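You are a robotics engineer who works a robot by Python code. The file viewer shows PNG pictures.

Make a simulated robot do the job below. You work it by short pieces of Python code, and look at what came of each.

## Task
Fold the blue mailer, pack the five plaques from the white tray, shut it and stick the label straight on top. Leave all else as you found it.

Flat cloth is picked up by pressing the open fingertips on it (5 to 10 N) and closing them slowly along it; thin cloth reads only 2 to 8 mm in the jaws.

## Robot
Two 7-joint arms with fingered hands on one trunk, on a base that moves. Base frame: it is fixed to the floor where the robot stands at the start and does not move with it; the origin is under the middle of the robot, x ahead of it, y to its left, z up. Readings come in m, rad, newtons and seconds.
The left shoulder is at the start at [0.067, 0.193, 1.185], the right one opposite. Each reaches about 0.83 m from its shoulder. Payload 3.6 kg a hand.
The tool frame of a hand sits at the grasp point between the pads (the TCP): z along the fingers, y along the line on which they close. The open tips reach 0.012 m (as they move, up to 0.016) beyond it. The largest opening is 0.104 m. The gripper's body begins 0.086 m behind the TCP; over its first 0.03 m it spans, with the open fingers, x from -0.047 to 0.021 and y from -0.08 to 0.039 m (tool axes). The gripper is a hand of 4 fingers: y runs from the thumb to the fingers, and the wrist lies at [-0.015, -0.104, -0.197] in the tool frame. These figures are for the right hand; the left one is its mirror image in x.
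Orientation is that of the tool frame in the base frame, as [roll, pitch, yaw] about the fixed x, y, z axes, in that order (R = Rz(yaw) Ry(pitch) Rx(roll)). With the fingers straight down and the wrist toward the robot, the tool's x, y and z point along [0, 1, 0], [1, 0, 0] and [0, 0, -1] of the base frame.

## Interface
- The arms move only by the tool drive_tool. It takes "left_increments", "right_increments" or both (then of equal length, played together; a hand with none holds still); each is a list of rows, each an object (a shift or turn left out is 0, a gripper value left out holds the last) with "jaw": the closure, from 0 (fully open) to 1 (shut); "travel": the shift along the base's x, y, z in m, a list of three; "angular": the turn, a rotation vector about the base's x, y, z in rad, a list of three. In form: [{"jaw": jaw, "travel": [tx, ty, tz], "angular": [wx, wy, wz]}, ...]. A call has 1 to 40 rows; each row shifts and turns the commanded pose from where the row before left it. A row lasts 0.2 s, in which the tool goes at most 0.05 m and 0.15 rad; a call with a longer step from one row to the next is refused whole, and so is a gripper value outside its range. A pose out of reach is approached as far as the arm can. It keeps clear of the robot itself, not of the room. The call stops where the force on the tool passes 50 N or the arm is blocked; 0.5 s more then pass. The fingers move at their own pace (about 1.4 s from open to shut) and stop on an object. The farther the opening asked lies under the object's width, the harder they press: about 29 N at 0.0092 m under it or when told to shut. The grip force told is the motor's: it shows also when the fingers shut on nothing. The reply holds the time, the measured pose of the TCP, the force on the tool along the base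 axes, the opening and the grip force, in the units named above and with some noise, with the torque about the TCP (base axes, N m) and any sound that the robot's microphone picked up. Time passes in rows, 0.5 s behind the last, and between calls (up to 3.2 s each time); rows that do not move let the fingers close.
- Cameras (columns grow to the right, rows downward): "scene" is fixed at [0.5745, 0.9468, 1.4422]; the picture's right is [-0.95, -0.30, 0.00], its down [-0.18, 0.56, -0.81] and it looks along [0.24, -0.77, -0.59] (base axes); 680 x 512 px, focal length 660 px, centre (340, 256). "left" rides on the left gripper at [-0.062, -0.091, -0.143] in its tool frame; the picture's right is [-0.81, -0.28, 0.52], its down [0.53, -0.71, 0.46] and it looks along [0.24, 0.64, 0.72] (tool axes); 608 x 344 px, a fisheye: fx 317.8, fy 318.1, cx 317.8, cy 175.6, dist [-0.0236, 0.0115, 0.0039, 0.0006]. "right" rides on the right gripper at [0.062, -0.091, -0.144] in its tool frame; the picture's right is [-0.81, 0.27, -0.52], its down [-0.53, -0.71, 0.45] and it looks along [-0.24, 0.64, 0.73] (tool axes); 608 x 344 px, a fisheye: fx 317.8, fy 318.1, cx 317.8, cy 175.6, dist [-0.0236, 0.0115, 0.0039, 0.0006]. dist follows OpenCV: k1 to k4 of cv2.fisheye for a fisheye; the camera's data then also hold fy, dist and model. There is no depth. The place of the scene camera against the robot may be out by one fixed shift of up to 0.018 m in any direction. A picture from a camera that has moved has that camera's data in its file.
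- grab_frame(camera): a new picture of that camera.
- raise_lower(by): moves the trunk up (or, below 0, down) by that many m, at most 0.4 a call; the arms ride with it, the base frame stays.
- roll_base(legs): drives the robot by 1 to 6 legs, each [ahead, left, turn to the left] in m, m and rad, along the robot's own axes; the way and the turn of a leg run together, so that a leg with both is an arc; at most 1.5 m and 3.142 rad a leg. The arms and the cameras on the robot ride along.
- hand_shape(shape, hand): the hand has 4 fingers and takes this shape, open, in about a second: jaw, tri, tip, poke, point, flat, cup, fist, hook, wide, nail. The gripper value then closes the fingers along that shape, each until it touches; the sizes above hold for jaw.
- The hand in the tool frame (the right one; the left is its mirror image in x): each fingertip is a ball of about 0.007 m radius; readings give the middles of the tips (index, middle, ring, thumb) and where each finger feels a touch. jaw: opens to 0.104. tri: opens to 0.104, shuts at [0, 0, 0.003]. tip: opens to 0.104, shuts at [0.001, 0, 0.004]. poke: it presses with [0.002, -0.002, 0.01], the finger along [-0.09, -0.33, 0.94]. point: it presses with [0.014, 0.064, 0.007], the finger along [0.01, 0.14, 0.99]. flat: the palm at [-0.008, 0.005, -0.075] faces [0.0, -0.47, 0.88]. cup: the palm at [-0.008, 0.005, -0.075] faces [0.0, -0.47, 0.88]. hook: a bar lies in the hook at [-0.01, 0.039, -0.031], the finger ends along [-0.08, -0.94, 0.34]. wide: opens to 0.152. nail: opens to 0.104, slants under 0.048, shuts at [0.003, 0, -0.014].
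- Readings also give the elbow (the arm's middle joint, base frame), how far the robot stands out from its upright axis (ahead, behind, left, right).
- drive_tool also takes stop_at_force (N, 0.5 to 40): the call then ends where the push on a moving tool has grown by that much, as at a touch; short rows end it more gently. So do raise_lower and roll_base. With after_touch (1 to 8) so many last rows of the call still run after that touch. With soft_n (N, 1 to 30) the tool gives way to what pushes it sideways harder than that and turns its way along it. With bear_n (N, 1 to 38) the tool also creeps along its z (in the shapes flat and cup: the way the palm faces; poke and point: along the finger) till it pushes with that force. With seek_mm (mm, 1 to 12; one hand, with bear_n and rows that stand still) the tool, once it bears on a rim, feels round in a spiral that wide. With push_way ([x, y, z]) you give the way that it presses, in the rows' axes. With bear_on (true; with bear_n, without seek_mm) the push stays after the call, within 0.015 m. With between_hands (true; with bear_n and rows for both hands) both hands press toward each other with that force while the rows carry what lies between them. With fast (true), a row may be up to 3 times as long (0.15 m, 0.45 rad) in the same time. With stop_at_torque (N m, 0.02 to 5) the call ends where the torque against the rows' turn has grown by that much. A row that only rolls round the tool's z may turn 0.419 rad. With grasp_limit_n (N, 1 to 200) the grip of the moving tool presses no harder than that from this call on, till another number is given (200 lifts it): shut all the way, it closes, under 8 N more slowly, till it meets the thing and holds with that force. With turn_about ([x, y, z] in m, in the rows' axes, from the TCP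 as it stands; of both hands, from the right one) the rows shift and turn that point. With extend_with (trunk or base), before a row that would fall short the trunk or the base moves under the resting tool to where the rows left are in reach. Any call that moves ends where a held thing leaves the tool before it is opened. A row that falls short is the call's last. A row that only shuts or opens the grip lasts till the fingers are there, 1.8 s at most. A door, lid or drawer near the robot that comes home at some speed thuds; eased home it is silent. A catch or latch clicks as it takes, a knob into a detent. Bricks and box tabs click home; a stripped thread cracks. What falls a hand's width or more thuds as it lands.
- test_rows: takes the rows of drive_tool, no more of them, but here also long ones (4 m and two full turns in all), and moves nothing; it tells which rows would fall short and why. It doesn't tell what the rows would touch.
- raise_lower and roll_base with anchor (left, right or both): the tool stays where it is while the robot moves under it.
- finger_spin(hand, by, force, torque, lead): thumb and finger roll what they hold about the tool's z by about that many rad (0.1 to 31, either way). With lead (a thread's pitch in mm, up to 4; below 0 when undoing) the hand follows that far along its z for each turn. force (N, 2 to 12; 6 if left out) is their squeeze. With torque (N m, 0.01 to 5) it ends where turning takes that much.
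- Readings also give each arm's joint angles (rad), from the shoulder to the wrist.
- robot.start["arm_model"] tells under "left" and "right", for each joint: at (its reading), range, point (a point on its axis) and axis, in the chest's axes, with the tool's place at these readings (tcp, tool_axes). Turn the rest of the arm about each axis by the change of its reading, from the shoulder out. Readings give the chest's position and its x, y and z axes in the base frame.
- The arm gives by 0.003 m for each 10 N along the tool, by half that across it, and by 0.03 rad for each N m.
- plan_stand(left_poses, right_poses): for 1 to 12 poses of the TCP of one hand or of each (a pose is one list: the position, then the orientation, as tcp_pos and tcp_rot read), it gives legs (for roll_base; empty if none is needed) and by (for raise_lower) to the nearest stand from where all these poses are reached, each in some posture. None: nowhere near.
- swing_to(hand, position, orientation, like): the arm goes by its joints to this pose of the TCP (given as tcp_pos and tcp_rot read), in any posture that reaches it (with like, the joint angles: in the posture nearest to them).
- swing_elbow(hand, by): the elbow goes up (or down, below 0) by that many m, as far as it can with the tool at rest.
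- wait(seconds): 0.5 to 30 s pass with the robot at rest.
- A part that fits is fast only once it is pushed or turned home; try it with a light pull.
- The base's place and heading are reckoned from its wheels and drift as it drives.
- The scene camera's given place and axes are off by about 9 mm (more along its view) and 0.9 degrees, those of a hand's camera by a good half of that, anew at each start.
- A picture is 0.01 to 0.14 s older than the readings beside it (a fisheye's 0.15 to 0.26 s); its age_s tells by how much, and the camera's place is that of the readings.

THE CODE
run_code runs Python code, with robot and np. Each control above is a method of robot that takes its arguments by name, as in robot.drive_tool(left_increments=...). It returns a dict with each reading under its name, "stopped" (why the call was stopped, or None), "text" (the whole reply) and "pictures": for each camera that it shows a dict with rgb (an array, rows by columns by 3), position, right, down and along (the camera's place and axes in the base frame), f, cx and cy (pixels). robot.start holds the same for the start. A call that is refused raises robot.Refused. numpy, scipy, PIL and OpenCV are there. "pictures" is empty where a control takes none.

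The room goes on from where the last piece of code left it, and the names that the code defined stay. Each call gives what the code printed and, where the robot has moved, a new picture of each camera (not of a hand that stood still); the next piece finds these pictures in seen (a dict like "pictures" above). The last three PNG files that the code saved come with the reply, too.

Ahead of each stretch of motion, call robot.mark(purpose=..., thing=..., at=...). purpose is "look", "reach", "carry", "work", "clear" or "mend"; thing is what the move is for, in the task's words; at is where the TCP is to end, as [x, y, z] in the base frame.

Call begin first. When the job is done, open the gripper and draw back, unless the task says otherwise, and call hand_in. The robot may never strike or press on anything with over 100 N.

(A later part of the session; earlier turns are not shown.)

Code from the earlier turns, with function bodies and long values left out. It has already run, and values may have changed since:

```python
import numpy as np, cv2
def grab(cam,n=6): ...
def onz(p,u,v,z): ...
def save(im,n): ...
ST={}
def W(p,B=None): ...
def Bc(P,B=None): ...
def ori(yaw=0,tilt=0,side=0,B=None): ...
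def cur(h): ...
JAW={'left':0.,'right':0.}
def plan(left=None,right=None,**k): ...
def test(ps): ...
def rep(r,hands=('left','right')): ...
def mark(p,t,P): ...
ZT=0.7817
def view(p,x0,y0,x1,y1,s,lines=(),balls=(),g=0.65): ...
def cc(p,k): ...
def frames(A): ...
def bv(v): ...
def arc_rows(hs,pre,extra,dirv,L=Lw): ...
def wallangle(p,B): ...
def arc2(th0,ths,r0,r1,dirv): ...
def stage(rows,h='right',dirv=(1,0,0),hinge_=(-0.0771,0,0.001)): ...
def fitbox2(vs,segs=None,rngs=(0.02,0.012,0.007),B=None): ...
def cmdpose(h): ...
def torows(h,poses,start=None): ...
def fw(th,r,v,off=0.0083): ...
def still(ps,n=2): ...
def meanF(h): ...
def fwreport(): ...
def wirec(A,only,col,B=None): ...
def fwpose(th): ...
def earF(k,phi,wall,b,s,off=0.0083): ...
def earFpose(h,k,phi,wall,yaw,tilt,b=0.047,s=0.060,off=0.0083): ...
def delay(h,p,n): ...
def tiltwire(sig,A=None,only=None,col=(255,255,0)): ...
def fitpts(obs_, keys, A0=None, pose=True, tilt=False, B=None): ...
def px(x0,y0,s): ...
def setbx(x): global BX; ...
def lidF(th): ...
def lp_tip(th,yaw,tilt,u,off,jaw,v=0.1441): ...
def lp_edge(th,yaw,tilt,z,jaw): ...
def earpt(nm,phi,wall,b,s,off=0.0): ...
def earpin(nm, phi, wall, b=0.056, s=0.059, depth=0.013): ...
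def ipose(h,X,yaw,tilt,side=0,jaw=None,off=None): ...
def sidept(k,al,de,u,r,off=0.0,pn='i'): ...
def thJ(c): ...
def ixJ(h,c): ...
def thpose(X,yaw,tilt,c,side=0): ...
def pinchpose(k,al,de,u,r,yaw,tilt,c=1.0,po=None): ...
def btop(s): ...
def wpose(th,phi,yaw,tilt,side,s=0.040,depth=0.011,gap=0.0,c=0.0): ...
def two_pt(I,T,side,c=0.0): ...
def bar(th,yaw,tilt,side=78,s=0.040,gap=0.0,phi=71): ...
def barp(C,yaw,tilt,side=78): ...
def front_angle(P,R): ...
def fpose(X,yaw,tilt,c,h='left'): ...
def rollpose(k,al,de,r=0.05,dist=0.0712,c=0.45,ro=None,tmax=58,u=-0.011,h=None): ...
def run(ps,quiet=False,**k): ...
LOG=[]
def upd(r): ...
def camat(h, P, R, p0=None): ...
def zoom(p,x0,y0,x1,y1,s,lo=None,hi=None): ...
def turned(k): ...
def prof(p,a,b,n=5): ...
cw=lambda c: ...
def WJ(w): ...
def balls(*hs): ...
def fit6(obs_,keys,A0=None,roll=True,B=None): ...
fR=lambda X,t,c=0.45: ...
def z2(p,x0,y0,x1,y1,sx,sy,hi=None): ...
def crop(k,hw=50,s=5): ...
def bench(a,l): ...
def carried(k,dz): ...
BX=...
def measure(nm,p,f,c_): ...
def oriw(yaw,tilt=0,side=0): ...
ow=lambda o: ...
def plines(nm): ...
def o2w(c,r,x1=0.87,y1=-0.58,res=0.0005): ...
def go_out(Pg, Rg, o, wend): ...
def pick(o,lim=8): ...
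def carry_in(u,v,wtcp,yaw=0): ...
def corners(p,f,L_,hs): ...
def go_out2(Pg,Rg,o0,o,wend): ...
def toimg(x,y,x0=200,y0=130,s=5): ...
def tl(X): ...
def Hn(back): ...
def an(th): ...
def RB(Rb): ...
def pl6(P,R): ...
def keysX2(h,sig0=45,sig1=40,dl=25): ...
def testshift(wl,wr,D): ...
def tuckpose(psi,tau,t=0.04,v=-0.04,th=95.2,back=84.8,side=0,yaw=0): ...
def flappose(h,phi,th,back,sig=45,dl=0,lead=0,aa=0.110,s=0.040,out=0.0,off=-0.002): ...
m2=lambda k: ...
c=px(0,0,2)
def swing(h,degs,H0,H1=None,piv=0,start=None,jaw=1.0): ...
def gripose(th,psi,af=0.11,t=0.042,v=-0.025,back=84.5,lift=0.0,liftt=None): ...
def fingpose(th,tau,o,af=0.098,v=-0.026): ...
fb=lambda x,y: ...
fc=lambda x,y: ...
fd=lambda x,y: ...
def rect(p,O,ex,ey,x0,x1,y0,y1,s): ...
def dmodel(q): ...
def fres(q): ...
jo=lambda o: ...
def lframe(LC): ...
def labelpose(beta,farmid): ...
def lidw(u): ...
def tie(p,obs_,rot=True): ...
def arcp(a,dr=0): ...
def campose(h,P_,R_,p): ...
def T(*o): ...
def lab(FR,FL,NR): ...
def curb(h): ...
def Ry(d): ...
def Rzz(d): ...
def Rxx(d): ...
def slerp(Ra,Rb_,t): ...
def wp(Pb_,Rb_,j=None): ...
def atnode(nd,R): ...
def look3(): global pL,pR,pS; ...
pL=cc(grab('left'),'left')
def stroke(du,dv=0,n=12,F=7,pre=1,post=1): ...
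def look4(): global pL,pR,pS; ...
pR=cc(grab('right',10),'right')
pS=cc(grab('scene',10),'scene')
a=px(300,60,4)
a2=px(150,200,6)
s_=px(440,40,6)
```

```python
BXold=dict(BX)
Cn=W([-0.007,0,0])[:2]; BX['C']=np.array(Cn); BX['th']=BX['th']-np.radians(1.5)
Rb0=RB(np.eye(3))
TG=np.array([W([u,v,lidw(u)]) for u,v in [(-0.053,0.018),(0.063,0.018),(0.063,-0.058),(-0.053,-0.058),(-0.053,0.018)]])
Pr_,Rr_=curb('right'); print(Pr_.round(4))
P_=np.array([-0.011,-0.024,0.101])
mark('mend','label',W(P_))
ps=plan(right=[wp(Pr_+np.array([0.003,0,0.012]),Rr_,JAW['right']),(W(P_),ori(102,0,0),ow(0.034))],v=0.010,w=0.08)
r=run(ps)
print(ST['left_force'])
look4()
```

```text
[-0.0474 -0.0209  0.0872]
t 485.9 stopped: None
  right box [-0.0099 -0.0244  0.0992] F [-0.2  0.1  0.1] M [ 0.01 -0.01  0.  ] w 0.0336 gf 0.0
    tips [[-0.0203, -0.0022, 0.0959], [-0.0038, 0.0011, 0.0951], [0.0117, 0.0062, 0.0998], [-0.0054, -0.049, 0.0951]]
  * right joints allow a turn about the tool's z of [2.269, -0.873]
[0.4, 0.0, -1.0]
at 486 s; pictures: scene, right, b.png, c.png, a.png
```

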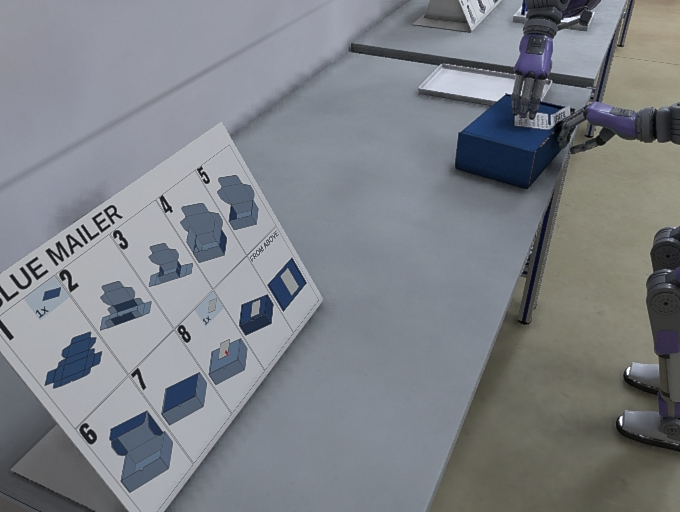

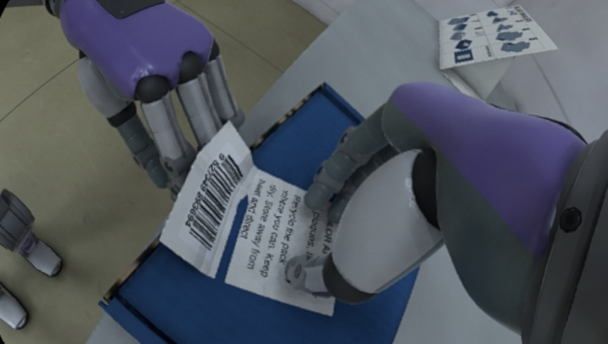

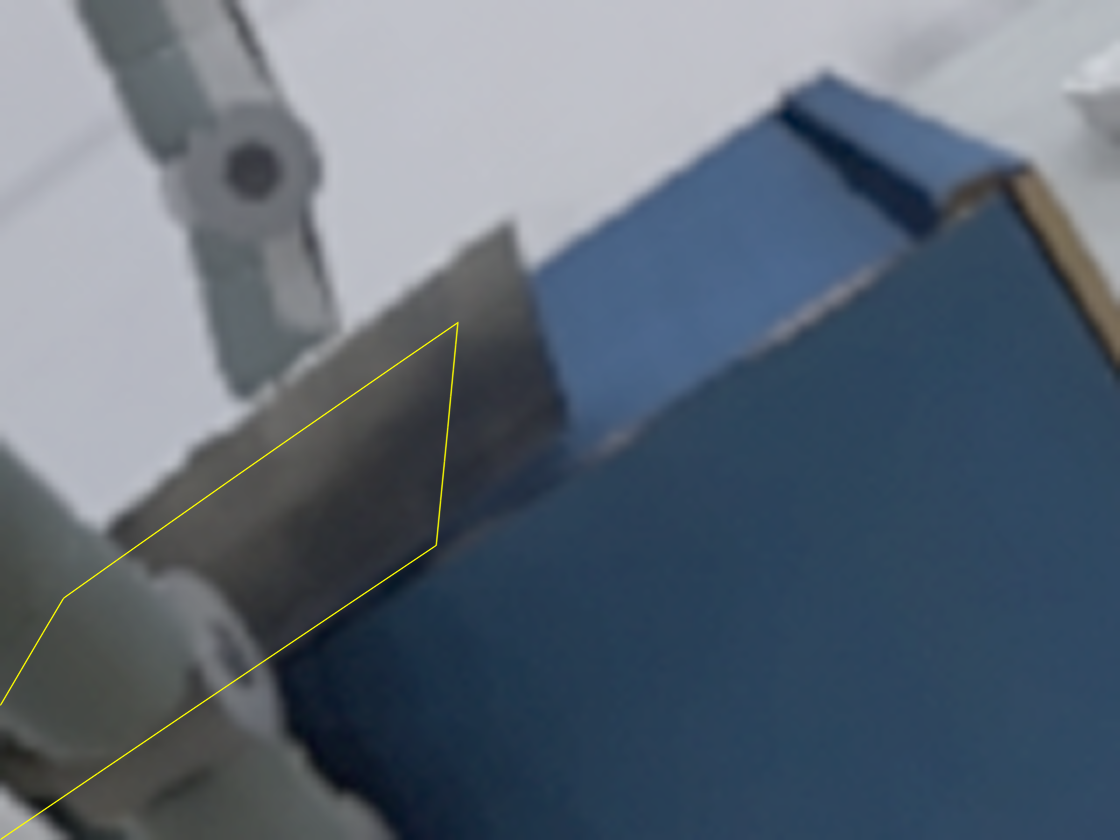

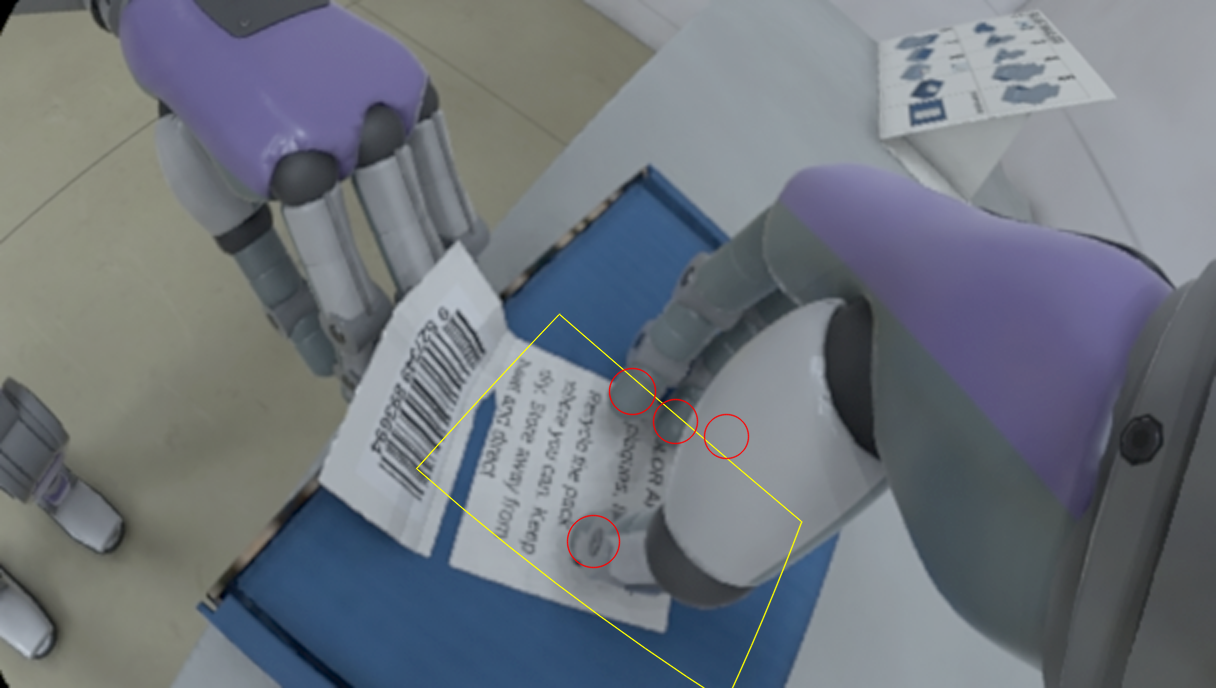

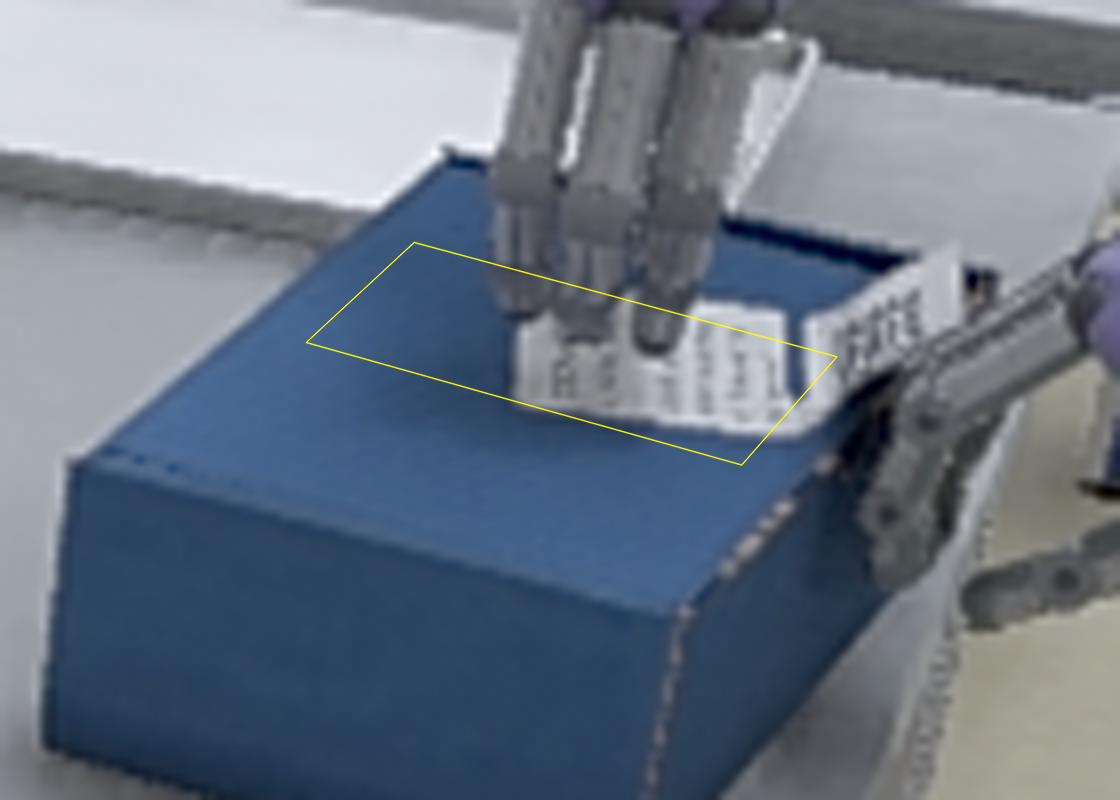

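```python
save(view(pR,140,100,380,344,5),'c.png')
def lidpt(p,q):
    X=Bc(onz(p,*q,ZT+0.078))
    for _ in range(3): X=Bc(onz(p,*q,ZT+lidw(X[0])))
    return X
for nm,q in [('far right',(665,632)),('right edge',(450,567)),('left edge',(520,342)),('left edge',(610,380)),('hinge',(835,540)),('hinge',(785,686)),('lid front right',(238,580)),('lid front left',(640,185))]:
    print(nm,lidpt(pR,c(*q)).round(4))
```

```text
far right [ 0.033  -0.0499  0.0795]
right edge [-0.0293 -0.0737  0.0768]
left edge [-0.0561 -0.0018  0.0756]
left edge [-0.0256  0.0107  0.0769]
hinge [0.0805 0.0218 0.0816]
hinge [ 0.0819 -0.0416  0.0816]
lid front right [-0.0682 -0.1146  0.0751]
lid front left [-0.0674  0.1053  0.0751]
at 486 s; pictures: c.png
```

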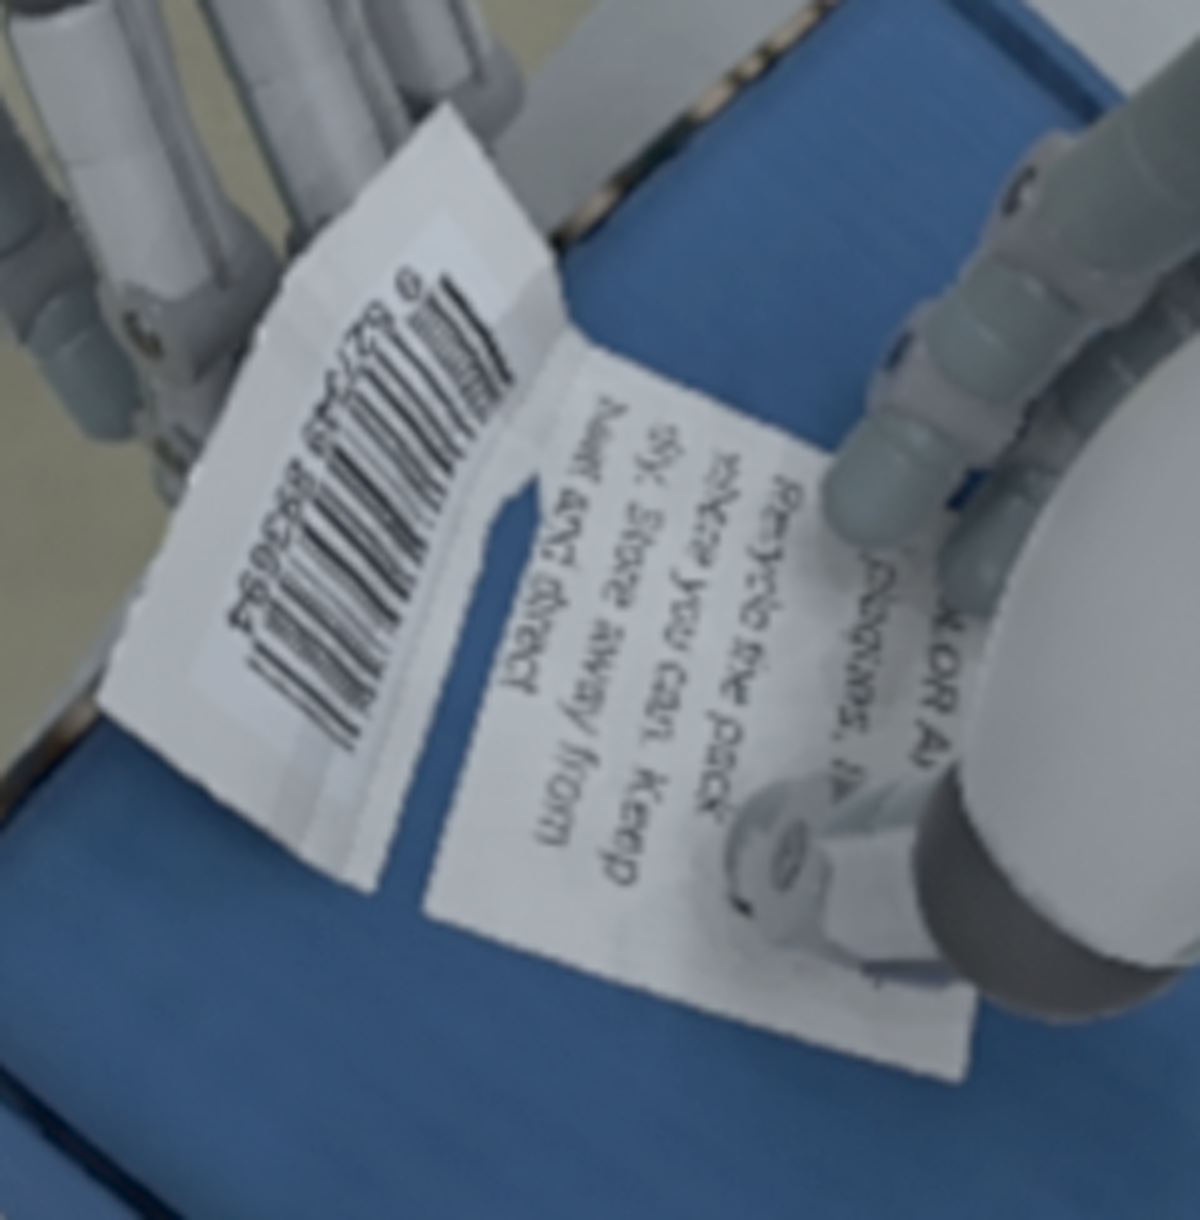

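```python
Pr_,Rr_=curb('right')
goal=np.array([0.031,-0.019]); dyaw=-21
mark('mend','label',W([0.031,-0.019,0.091]))
def slide(dxy,dyaw,n,F,down=0,pre=3,post=2):
    d=Rb0@np.array([dxy[0],dxy[1],dxy[0]*np.tan(np.radians(2.5))])/n
    rows=([{'travel':[0,0,-down]}] if down else [])+[{} for _ in range(pre)]+[{'travel':list(d),'angular':[0,0,np.radians(dyaw)/n]} for _ in range(n)]+[{} for _ in range(post)]
    r=upd(robot.drive_tool(right_increments=rows,bear_n=F,push_way=[0,0,-1]))
    rep(r,('right',)); print('left F',(Rb0.T@np.array(ST['left_force'])).round(1), curb('left')[0].round(4))
    return r
r=slide((goal-Pr_[:2])*0.5,dyaw*0.5,7,2.5,down=0.008,pre=4)
look4()
save(view(pR,140,100,440,344,4,lines=[TG]),'c.png')
```

```text
t 488.9 stopped: None
  right box [ 0.0097 -0.0219  0.0901] F [-0.2 -0.1  2.1] M [-0.09 -0.02  0.  ] w 0.0345 gf 0.0
    tips [[0.0036, 0.0017, 0.0867], [0.0205, 0.002, 0.086], [0.0367, 0.0042, 0.0907], [0.0096, -0.0469, 0.0861]]
  * left_mean force [-0.02, -0.11, -0.06]
  * right_mean force [-0.81, -0.13, 2.53]
  * right_touch [None, [-0.0146, 0.0215, 0.0122], None, [0.0033, -0.0286, 0.0118]]
  * right joints allow a turn about the tool's z of [2.094, -0.873]
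left F [-0.   0.1 -0.1] [-0.1011 -0.0311  0.0408]
at 489 s; pictures: scene, right, b.png, a.png, c.png
```

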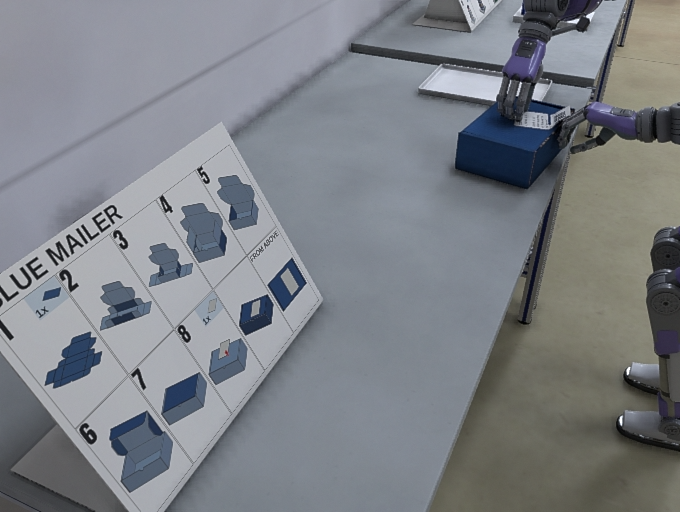

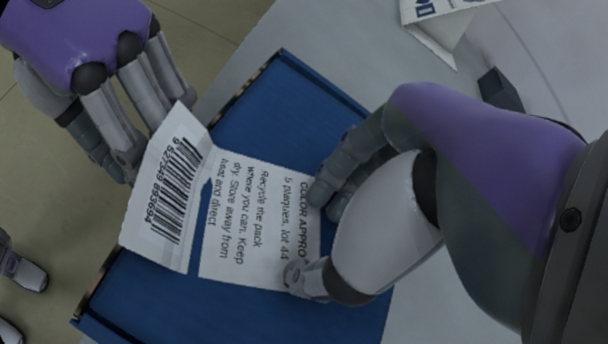

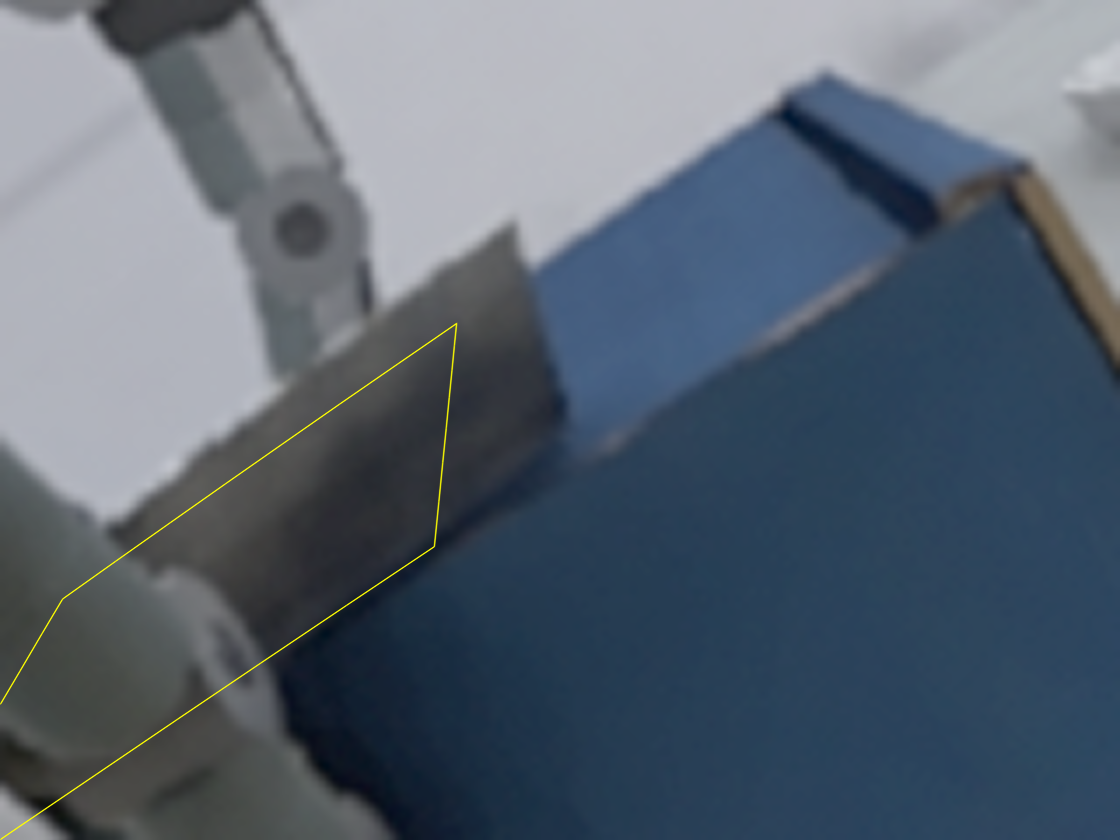

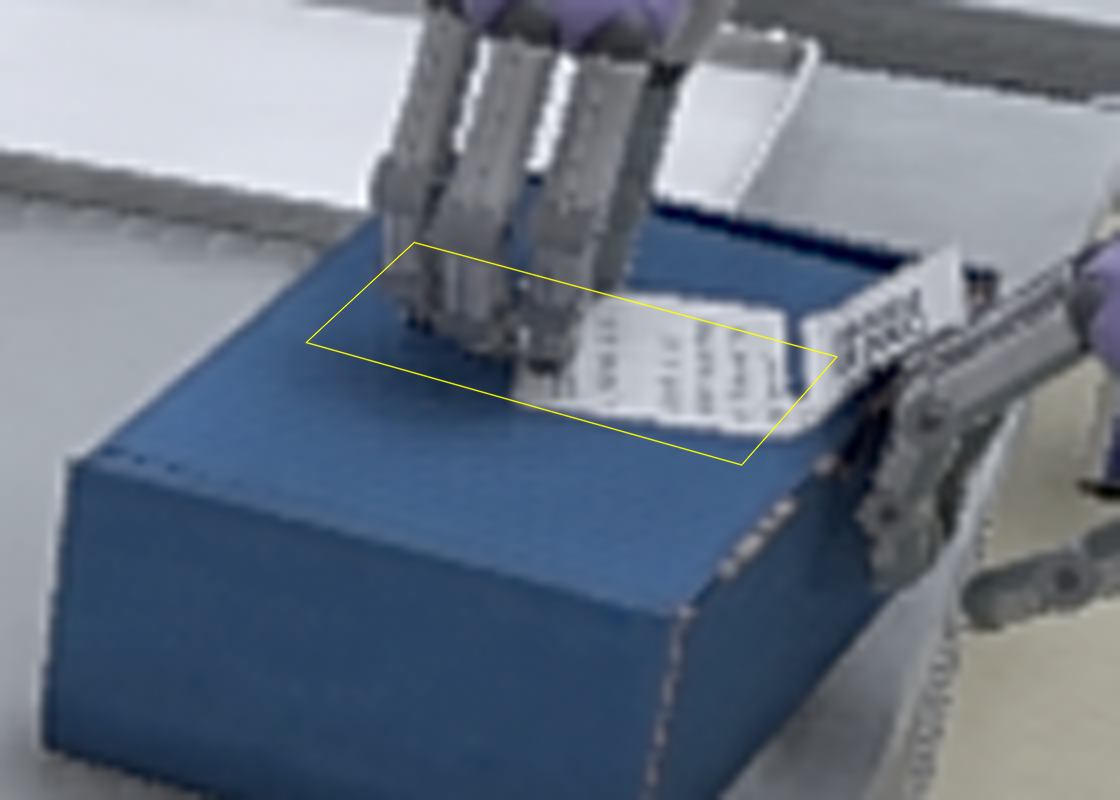

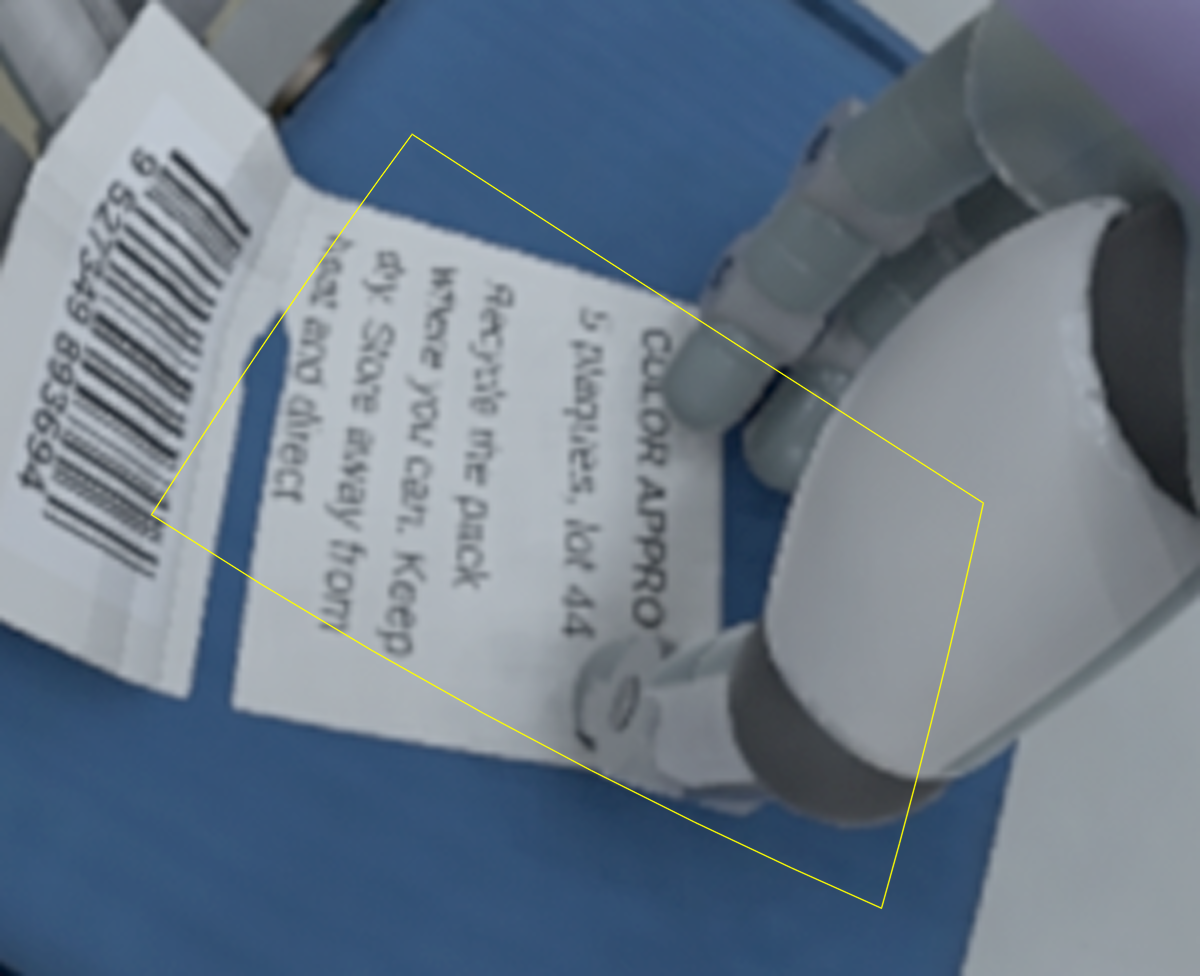

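```python
Pr_,Rr_=curb('right')
P_=np.array([-0.018,-0.027,0.092])
mark('mend','label',W(P_))
ps=plan(right=[wp(Pr_+np.array([-0.004,-0.001,0.007]),Rr_),(W(P_+np.array([0.003,0,0.005])),ori(103,0,0)),(W(P_),ori(105,0,0))],v=0.010,w=0.08)
r=run(ps,quiet=True)
r=upd(robot.drive_tool(right_increments=[{'travel':[0,0,-0.003]}]+[{} for _ in range(4)],bear_n=9,push_way=[0,0,-1],bear_on=True))
rep(r,('right',))
# plan the left hand's hold on the lid
Pb,Rh=curb('left')
Rk2=Rb0.T@ori(-30,10,0); Pk2=np.array([-0.042,0.078,0.094])
wpsL=[wp(Pb+np.array([-0.020,0.002,-0.002]),Rh),wp(np.array([-0.128,0.035,0.075]),slerp(Rh,Rk2,0.3)),wp(np.array([-0.095,0.074,0.118]),slerp(Rh,Rk2,0.7)),wp(Pk2+np.array([-0.004,0,0.014]),Rk2),wp(Pk2,Rk2)]
psL=plan(left=wpsL,v=0.02,w=0.1)
test(psL)
look4()
save(view(pR,140,100,440,344,4,lines=[TG]),'c.png')
```

```text
t 491.7 stopped: None
  right box [-0.0164 -0.0259  0.0885] F [ 0.5 -0.9  9.7] M [-0.29 -0.06  0.02] w 0.0326 gf 0.0
    tips [[-0.0277, -0.0043, 0.085], [-0.0113, -0.0002, 0.0844], [0.0039, 0.0056, 0.0893], [-0.0107, -0.0503, 0.0845]]
  * left_mean force [0.05, 0.03, -0.06]
  * right_mean force [-0.11, -0.69, 10.01]
  * right_still pressing with 9
  * right_touch [None, None, None, [0.0036, -0.0274, 0.0118]]
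  * right joints allow a turn about the tool's z of [2.269, -0.873]
{'left': 13} every row is in reach
left fingertips at the last pose, as now bent (base frame): [[0.58, -0.286, 0.874], [0.592, -0.274, 0.874], [0.604, -0.263, 0.878], [0.568, -0.265, 0.871]]
at 492 s; pictures: scene, right, b.png, a.png, c.png
```

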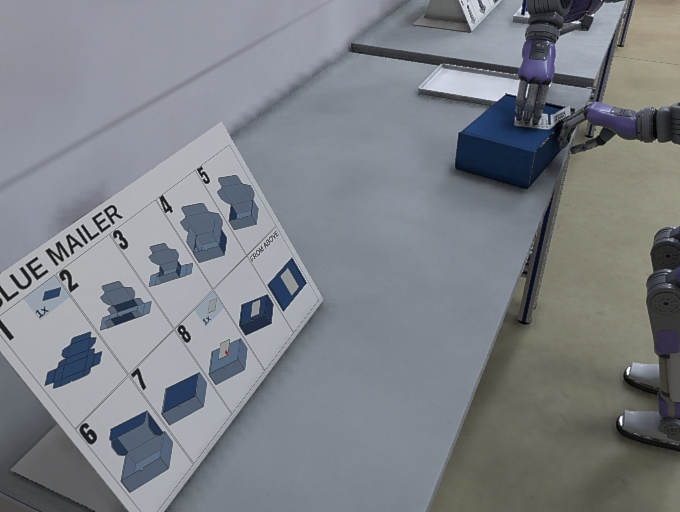

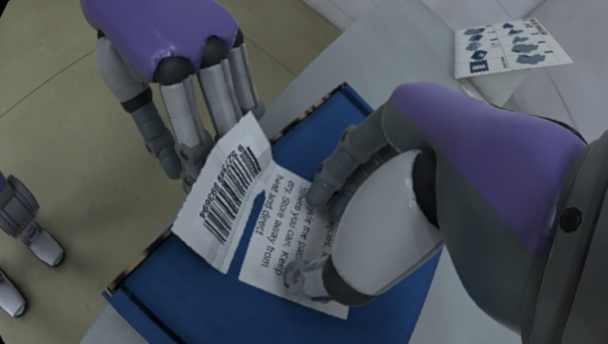

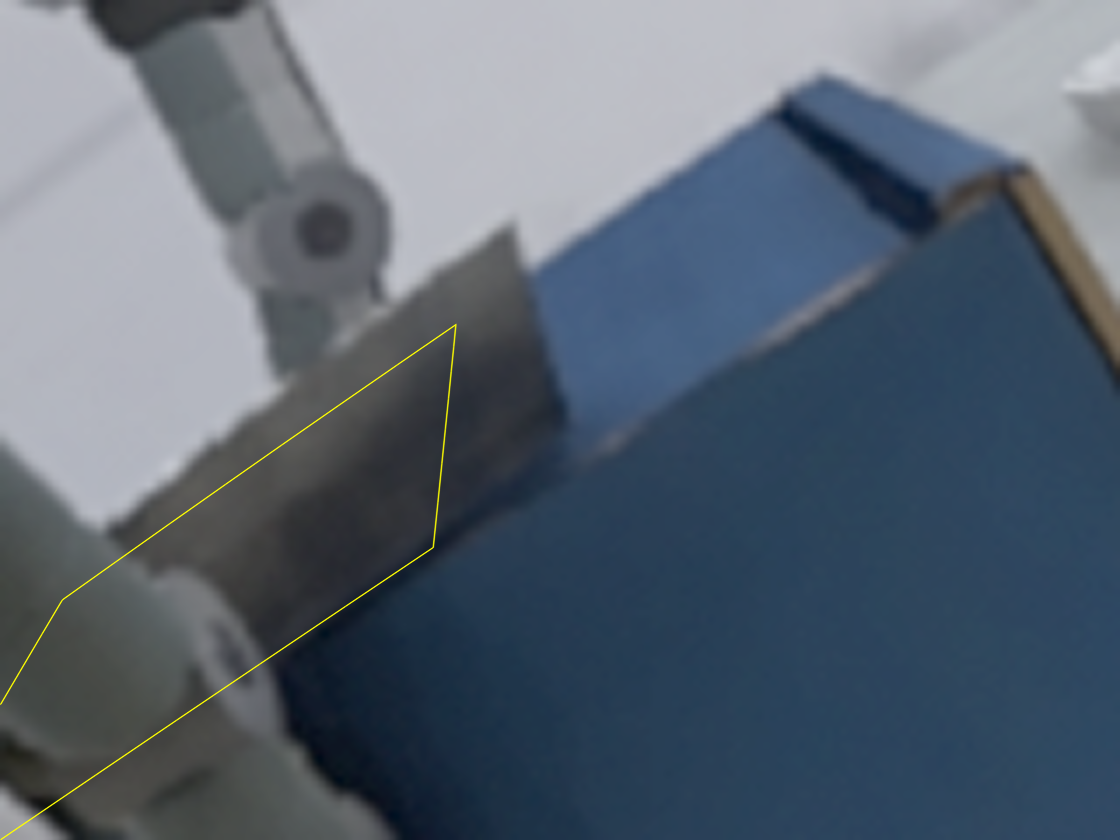

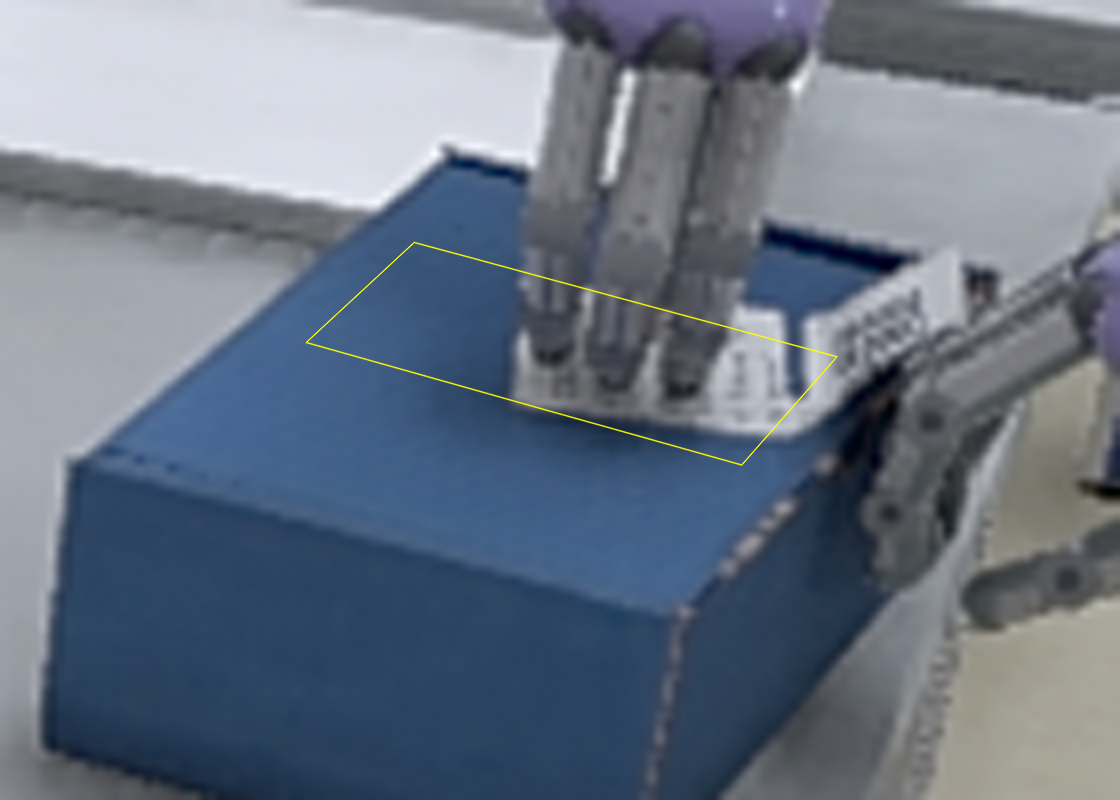

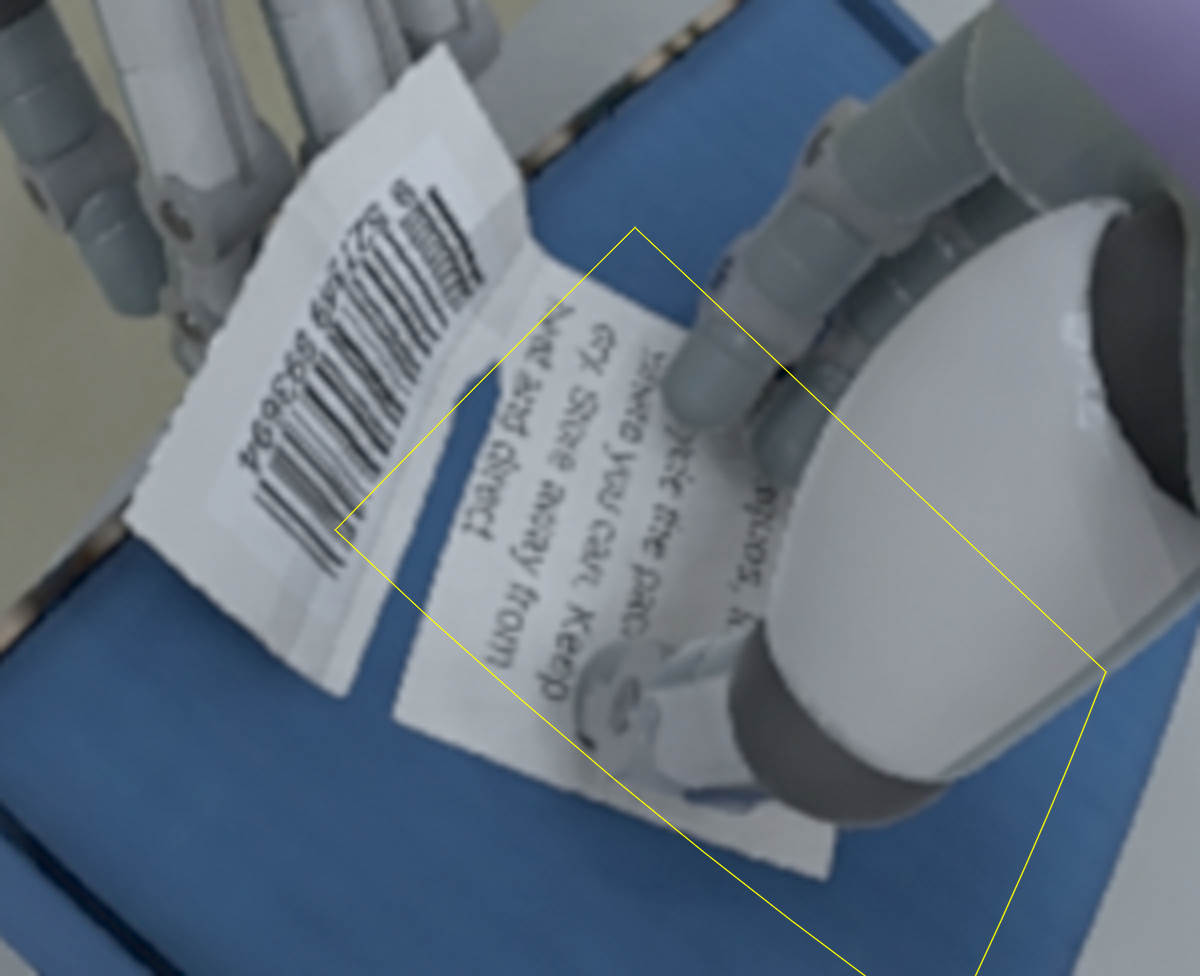

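```python
Pb,Rh=curb('left')
P_=Pb+np.array([-0.024,0.006,0.004])
mark('mend','label',W(P_))
r=run(plan(left=[wp(P_,Rh)],v=0.006),stop_at_force=4)
print(ST['right_force'])
look4()
save(view(pR,140,80,440,344,4,lines=[TG]),'c.png')
save(view(pL,230,60,430,210,6,g=0.55),'b.png')
```

```text
t 493.4 stopped: None
  left box [-0.125  -0.0242  0.0472] F [ 0.4  0.4 -0.4] M [-0.06 -0.03 -0.04] w 0.0083 gf 0.1
    tips [[-0.113, -0.0297, 0.0501], [-0.1143, -0.0129, 0.05], [-0.1148, 0.0032, 0.0536], [-0.1329, -0.0241, 0.0374]]
  * right_still pressing with 9
  * right_touch [None, [-0.0143, 0.0222, 0.0118], None, [0.0033, -0.0285, 0.0117]]
  * left joints allow a turn about the tool's z of [1.222, -1.92]
[0.3, -0.7, 11.0]
at 493 s; pictures: scene, left, a.png, c.png, b.png
```

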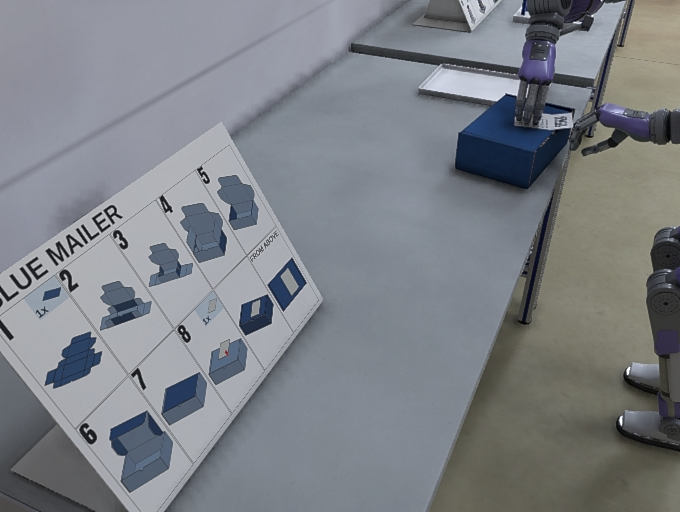

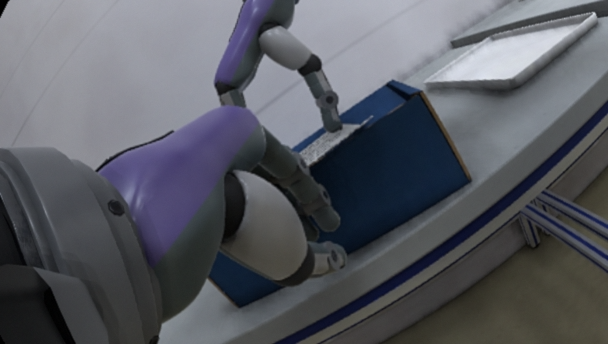

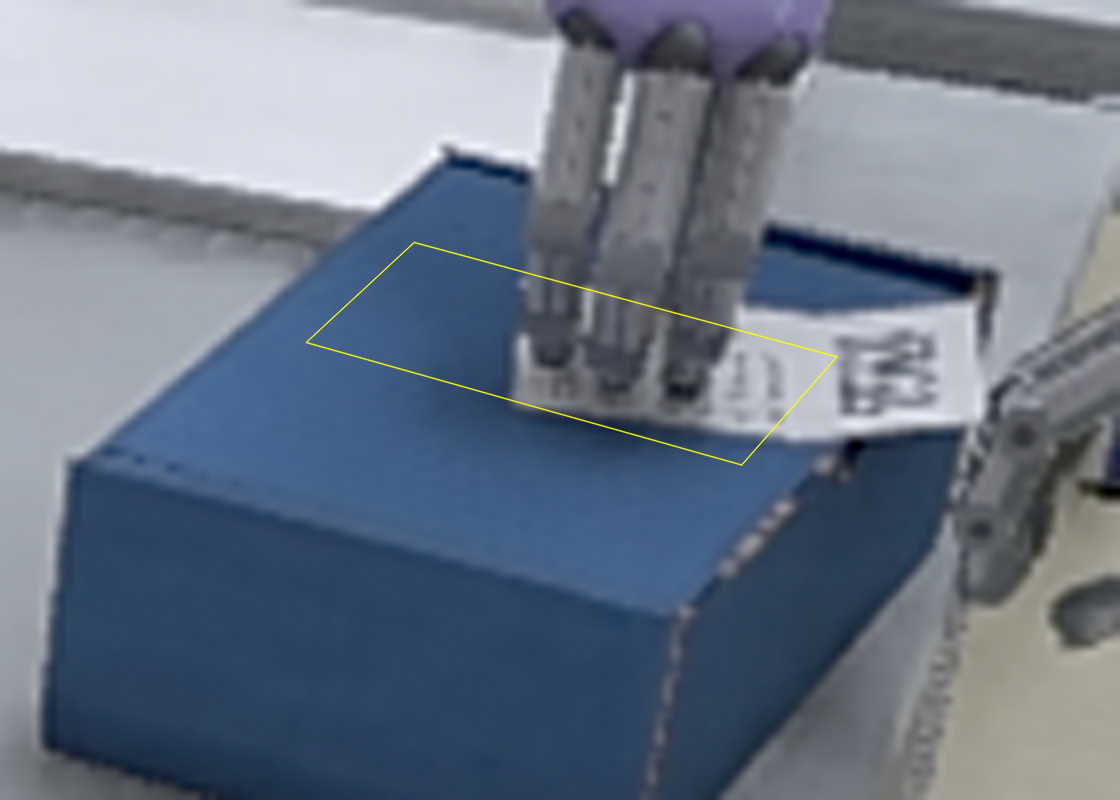

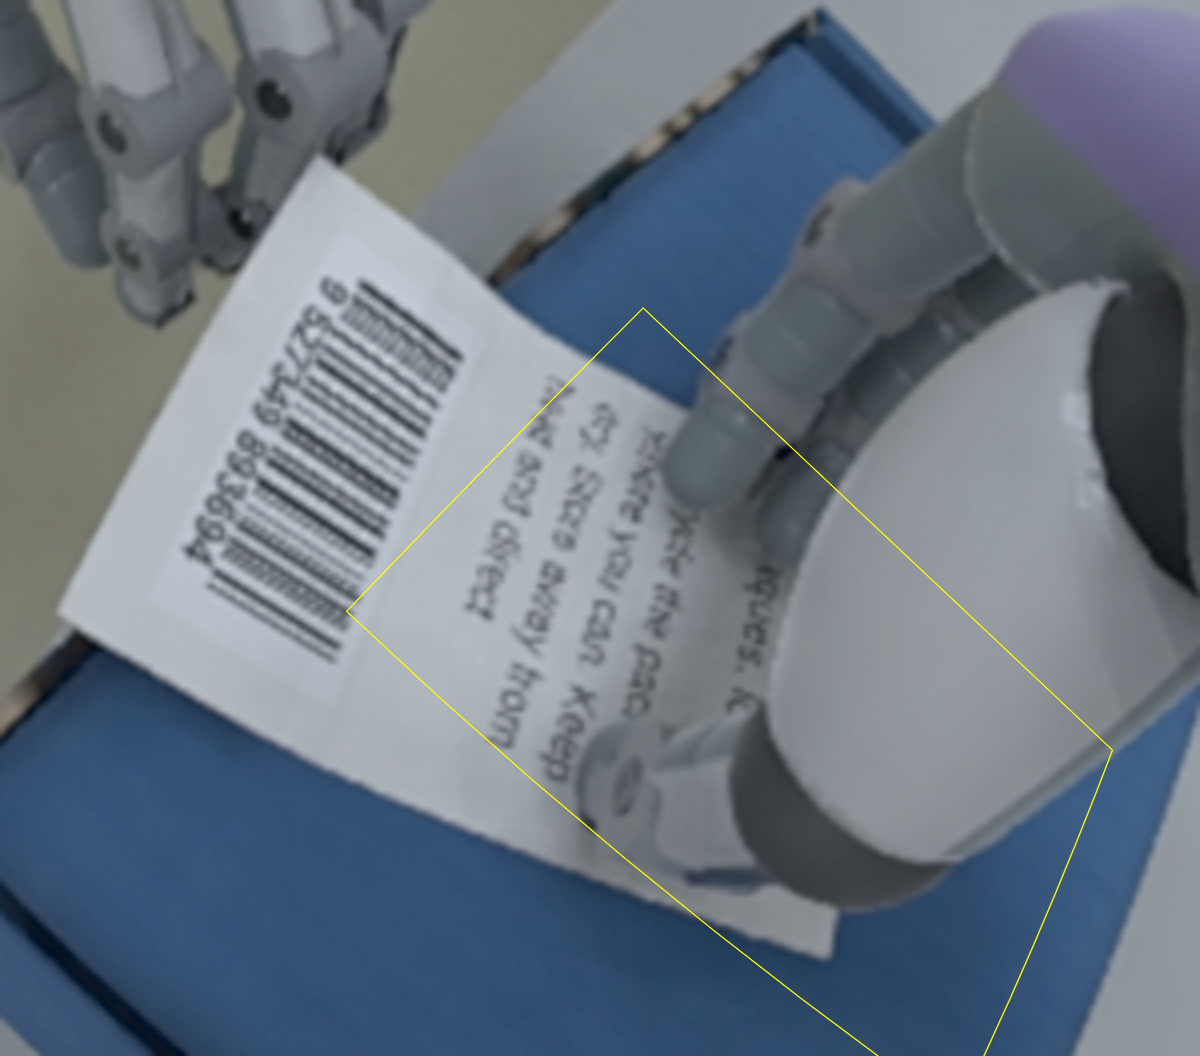

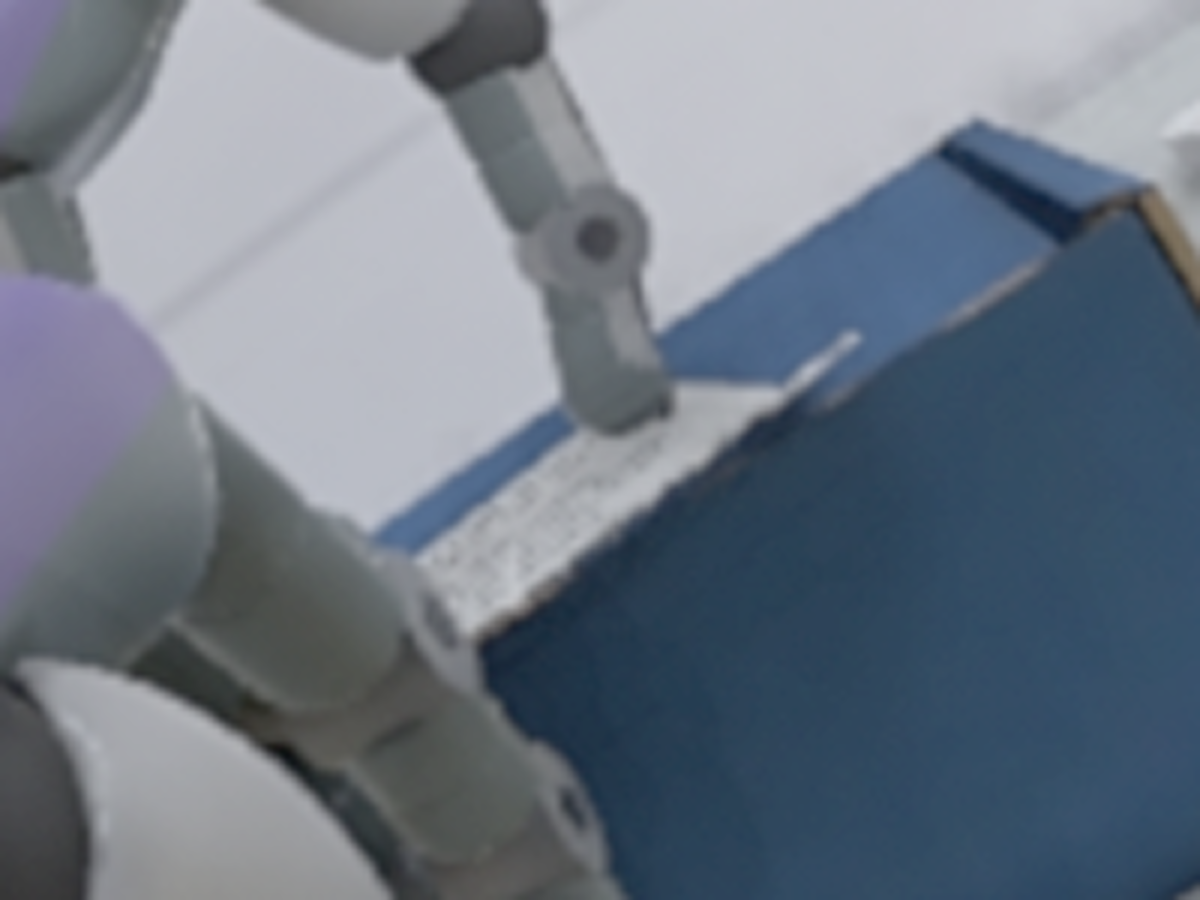

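```python
Pr_,Rr_=curb('right'); print(Pr_.round(4), (Rb0.T@np.array(ST['right_moment'])).round(2))
goal=np.array([0.0245,-0.018])
mark('mend','label',W([0.0245,-0.018,0.090]))
dxy=(goal-Pr_[:2])*0.4; n=6
d=Rb0@np.array([dxy[0],dxy[1],dxy[0]*0.044])/n
tiltv=-cur('right')[1][:,0]*np.radians(-0.6)
# sign check: fingers must sink
print('finger dz',np.cross(tiltv,cur('right')[1][:,1]*0.025)[2])
if np.cross(tiltv,cur('right')[1][:,1])[2]>0: tiltv=-tiltv
rows=[{'angular':list(tiltv)}]+[{'travel':list(d),'angular':[0,0,np.radians(-21*0.4)/n]} for _ in range(n)]+[{}]
r=upd(robot.drive_tool(right_increments=rows,bear_n=9,push_way=[0,0,-1])); rep(r,('right',))
look4()
save(view(pR,140,80,440,344,4,lines=[TG]),'c.png')
save(view(pL,230,60,480,260,5,g=0.55),'b.png')
```

```text
[-0.0168 -0.0258  0.088 ] [-0.26 -0.04 -0.02]
finger dz -0.0002617944257932871
t 495.5 stopped: None
  right box [-0.0019 -0.0216  0.0894] F [-3.2 -1.7  9.5] M [0.1  0.04 0.05] w 0.0323 gf 0.1
    tips [[-0.0102, 0.0014, 0.0861], [0.0069, 0.0024, 0.0857], [0.0225, 0.0069, 0.0903], [0.0034, -0.0453, 0.0856]]
  * right_touch [[0.0104, 0.0251, 0.0121], [-0.0132, 0.0206, 0.0124], None, [0.0018, -0.0269, 0.0116]]
  * right joints allow a turn about the tool's z of [2.094, -0.873]
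at 496 s; pictures: scene, right, a.png, c.png, b.png
```

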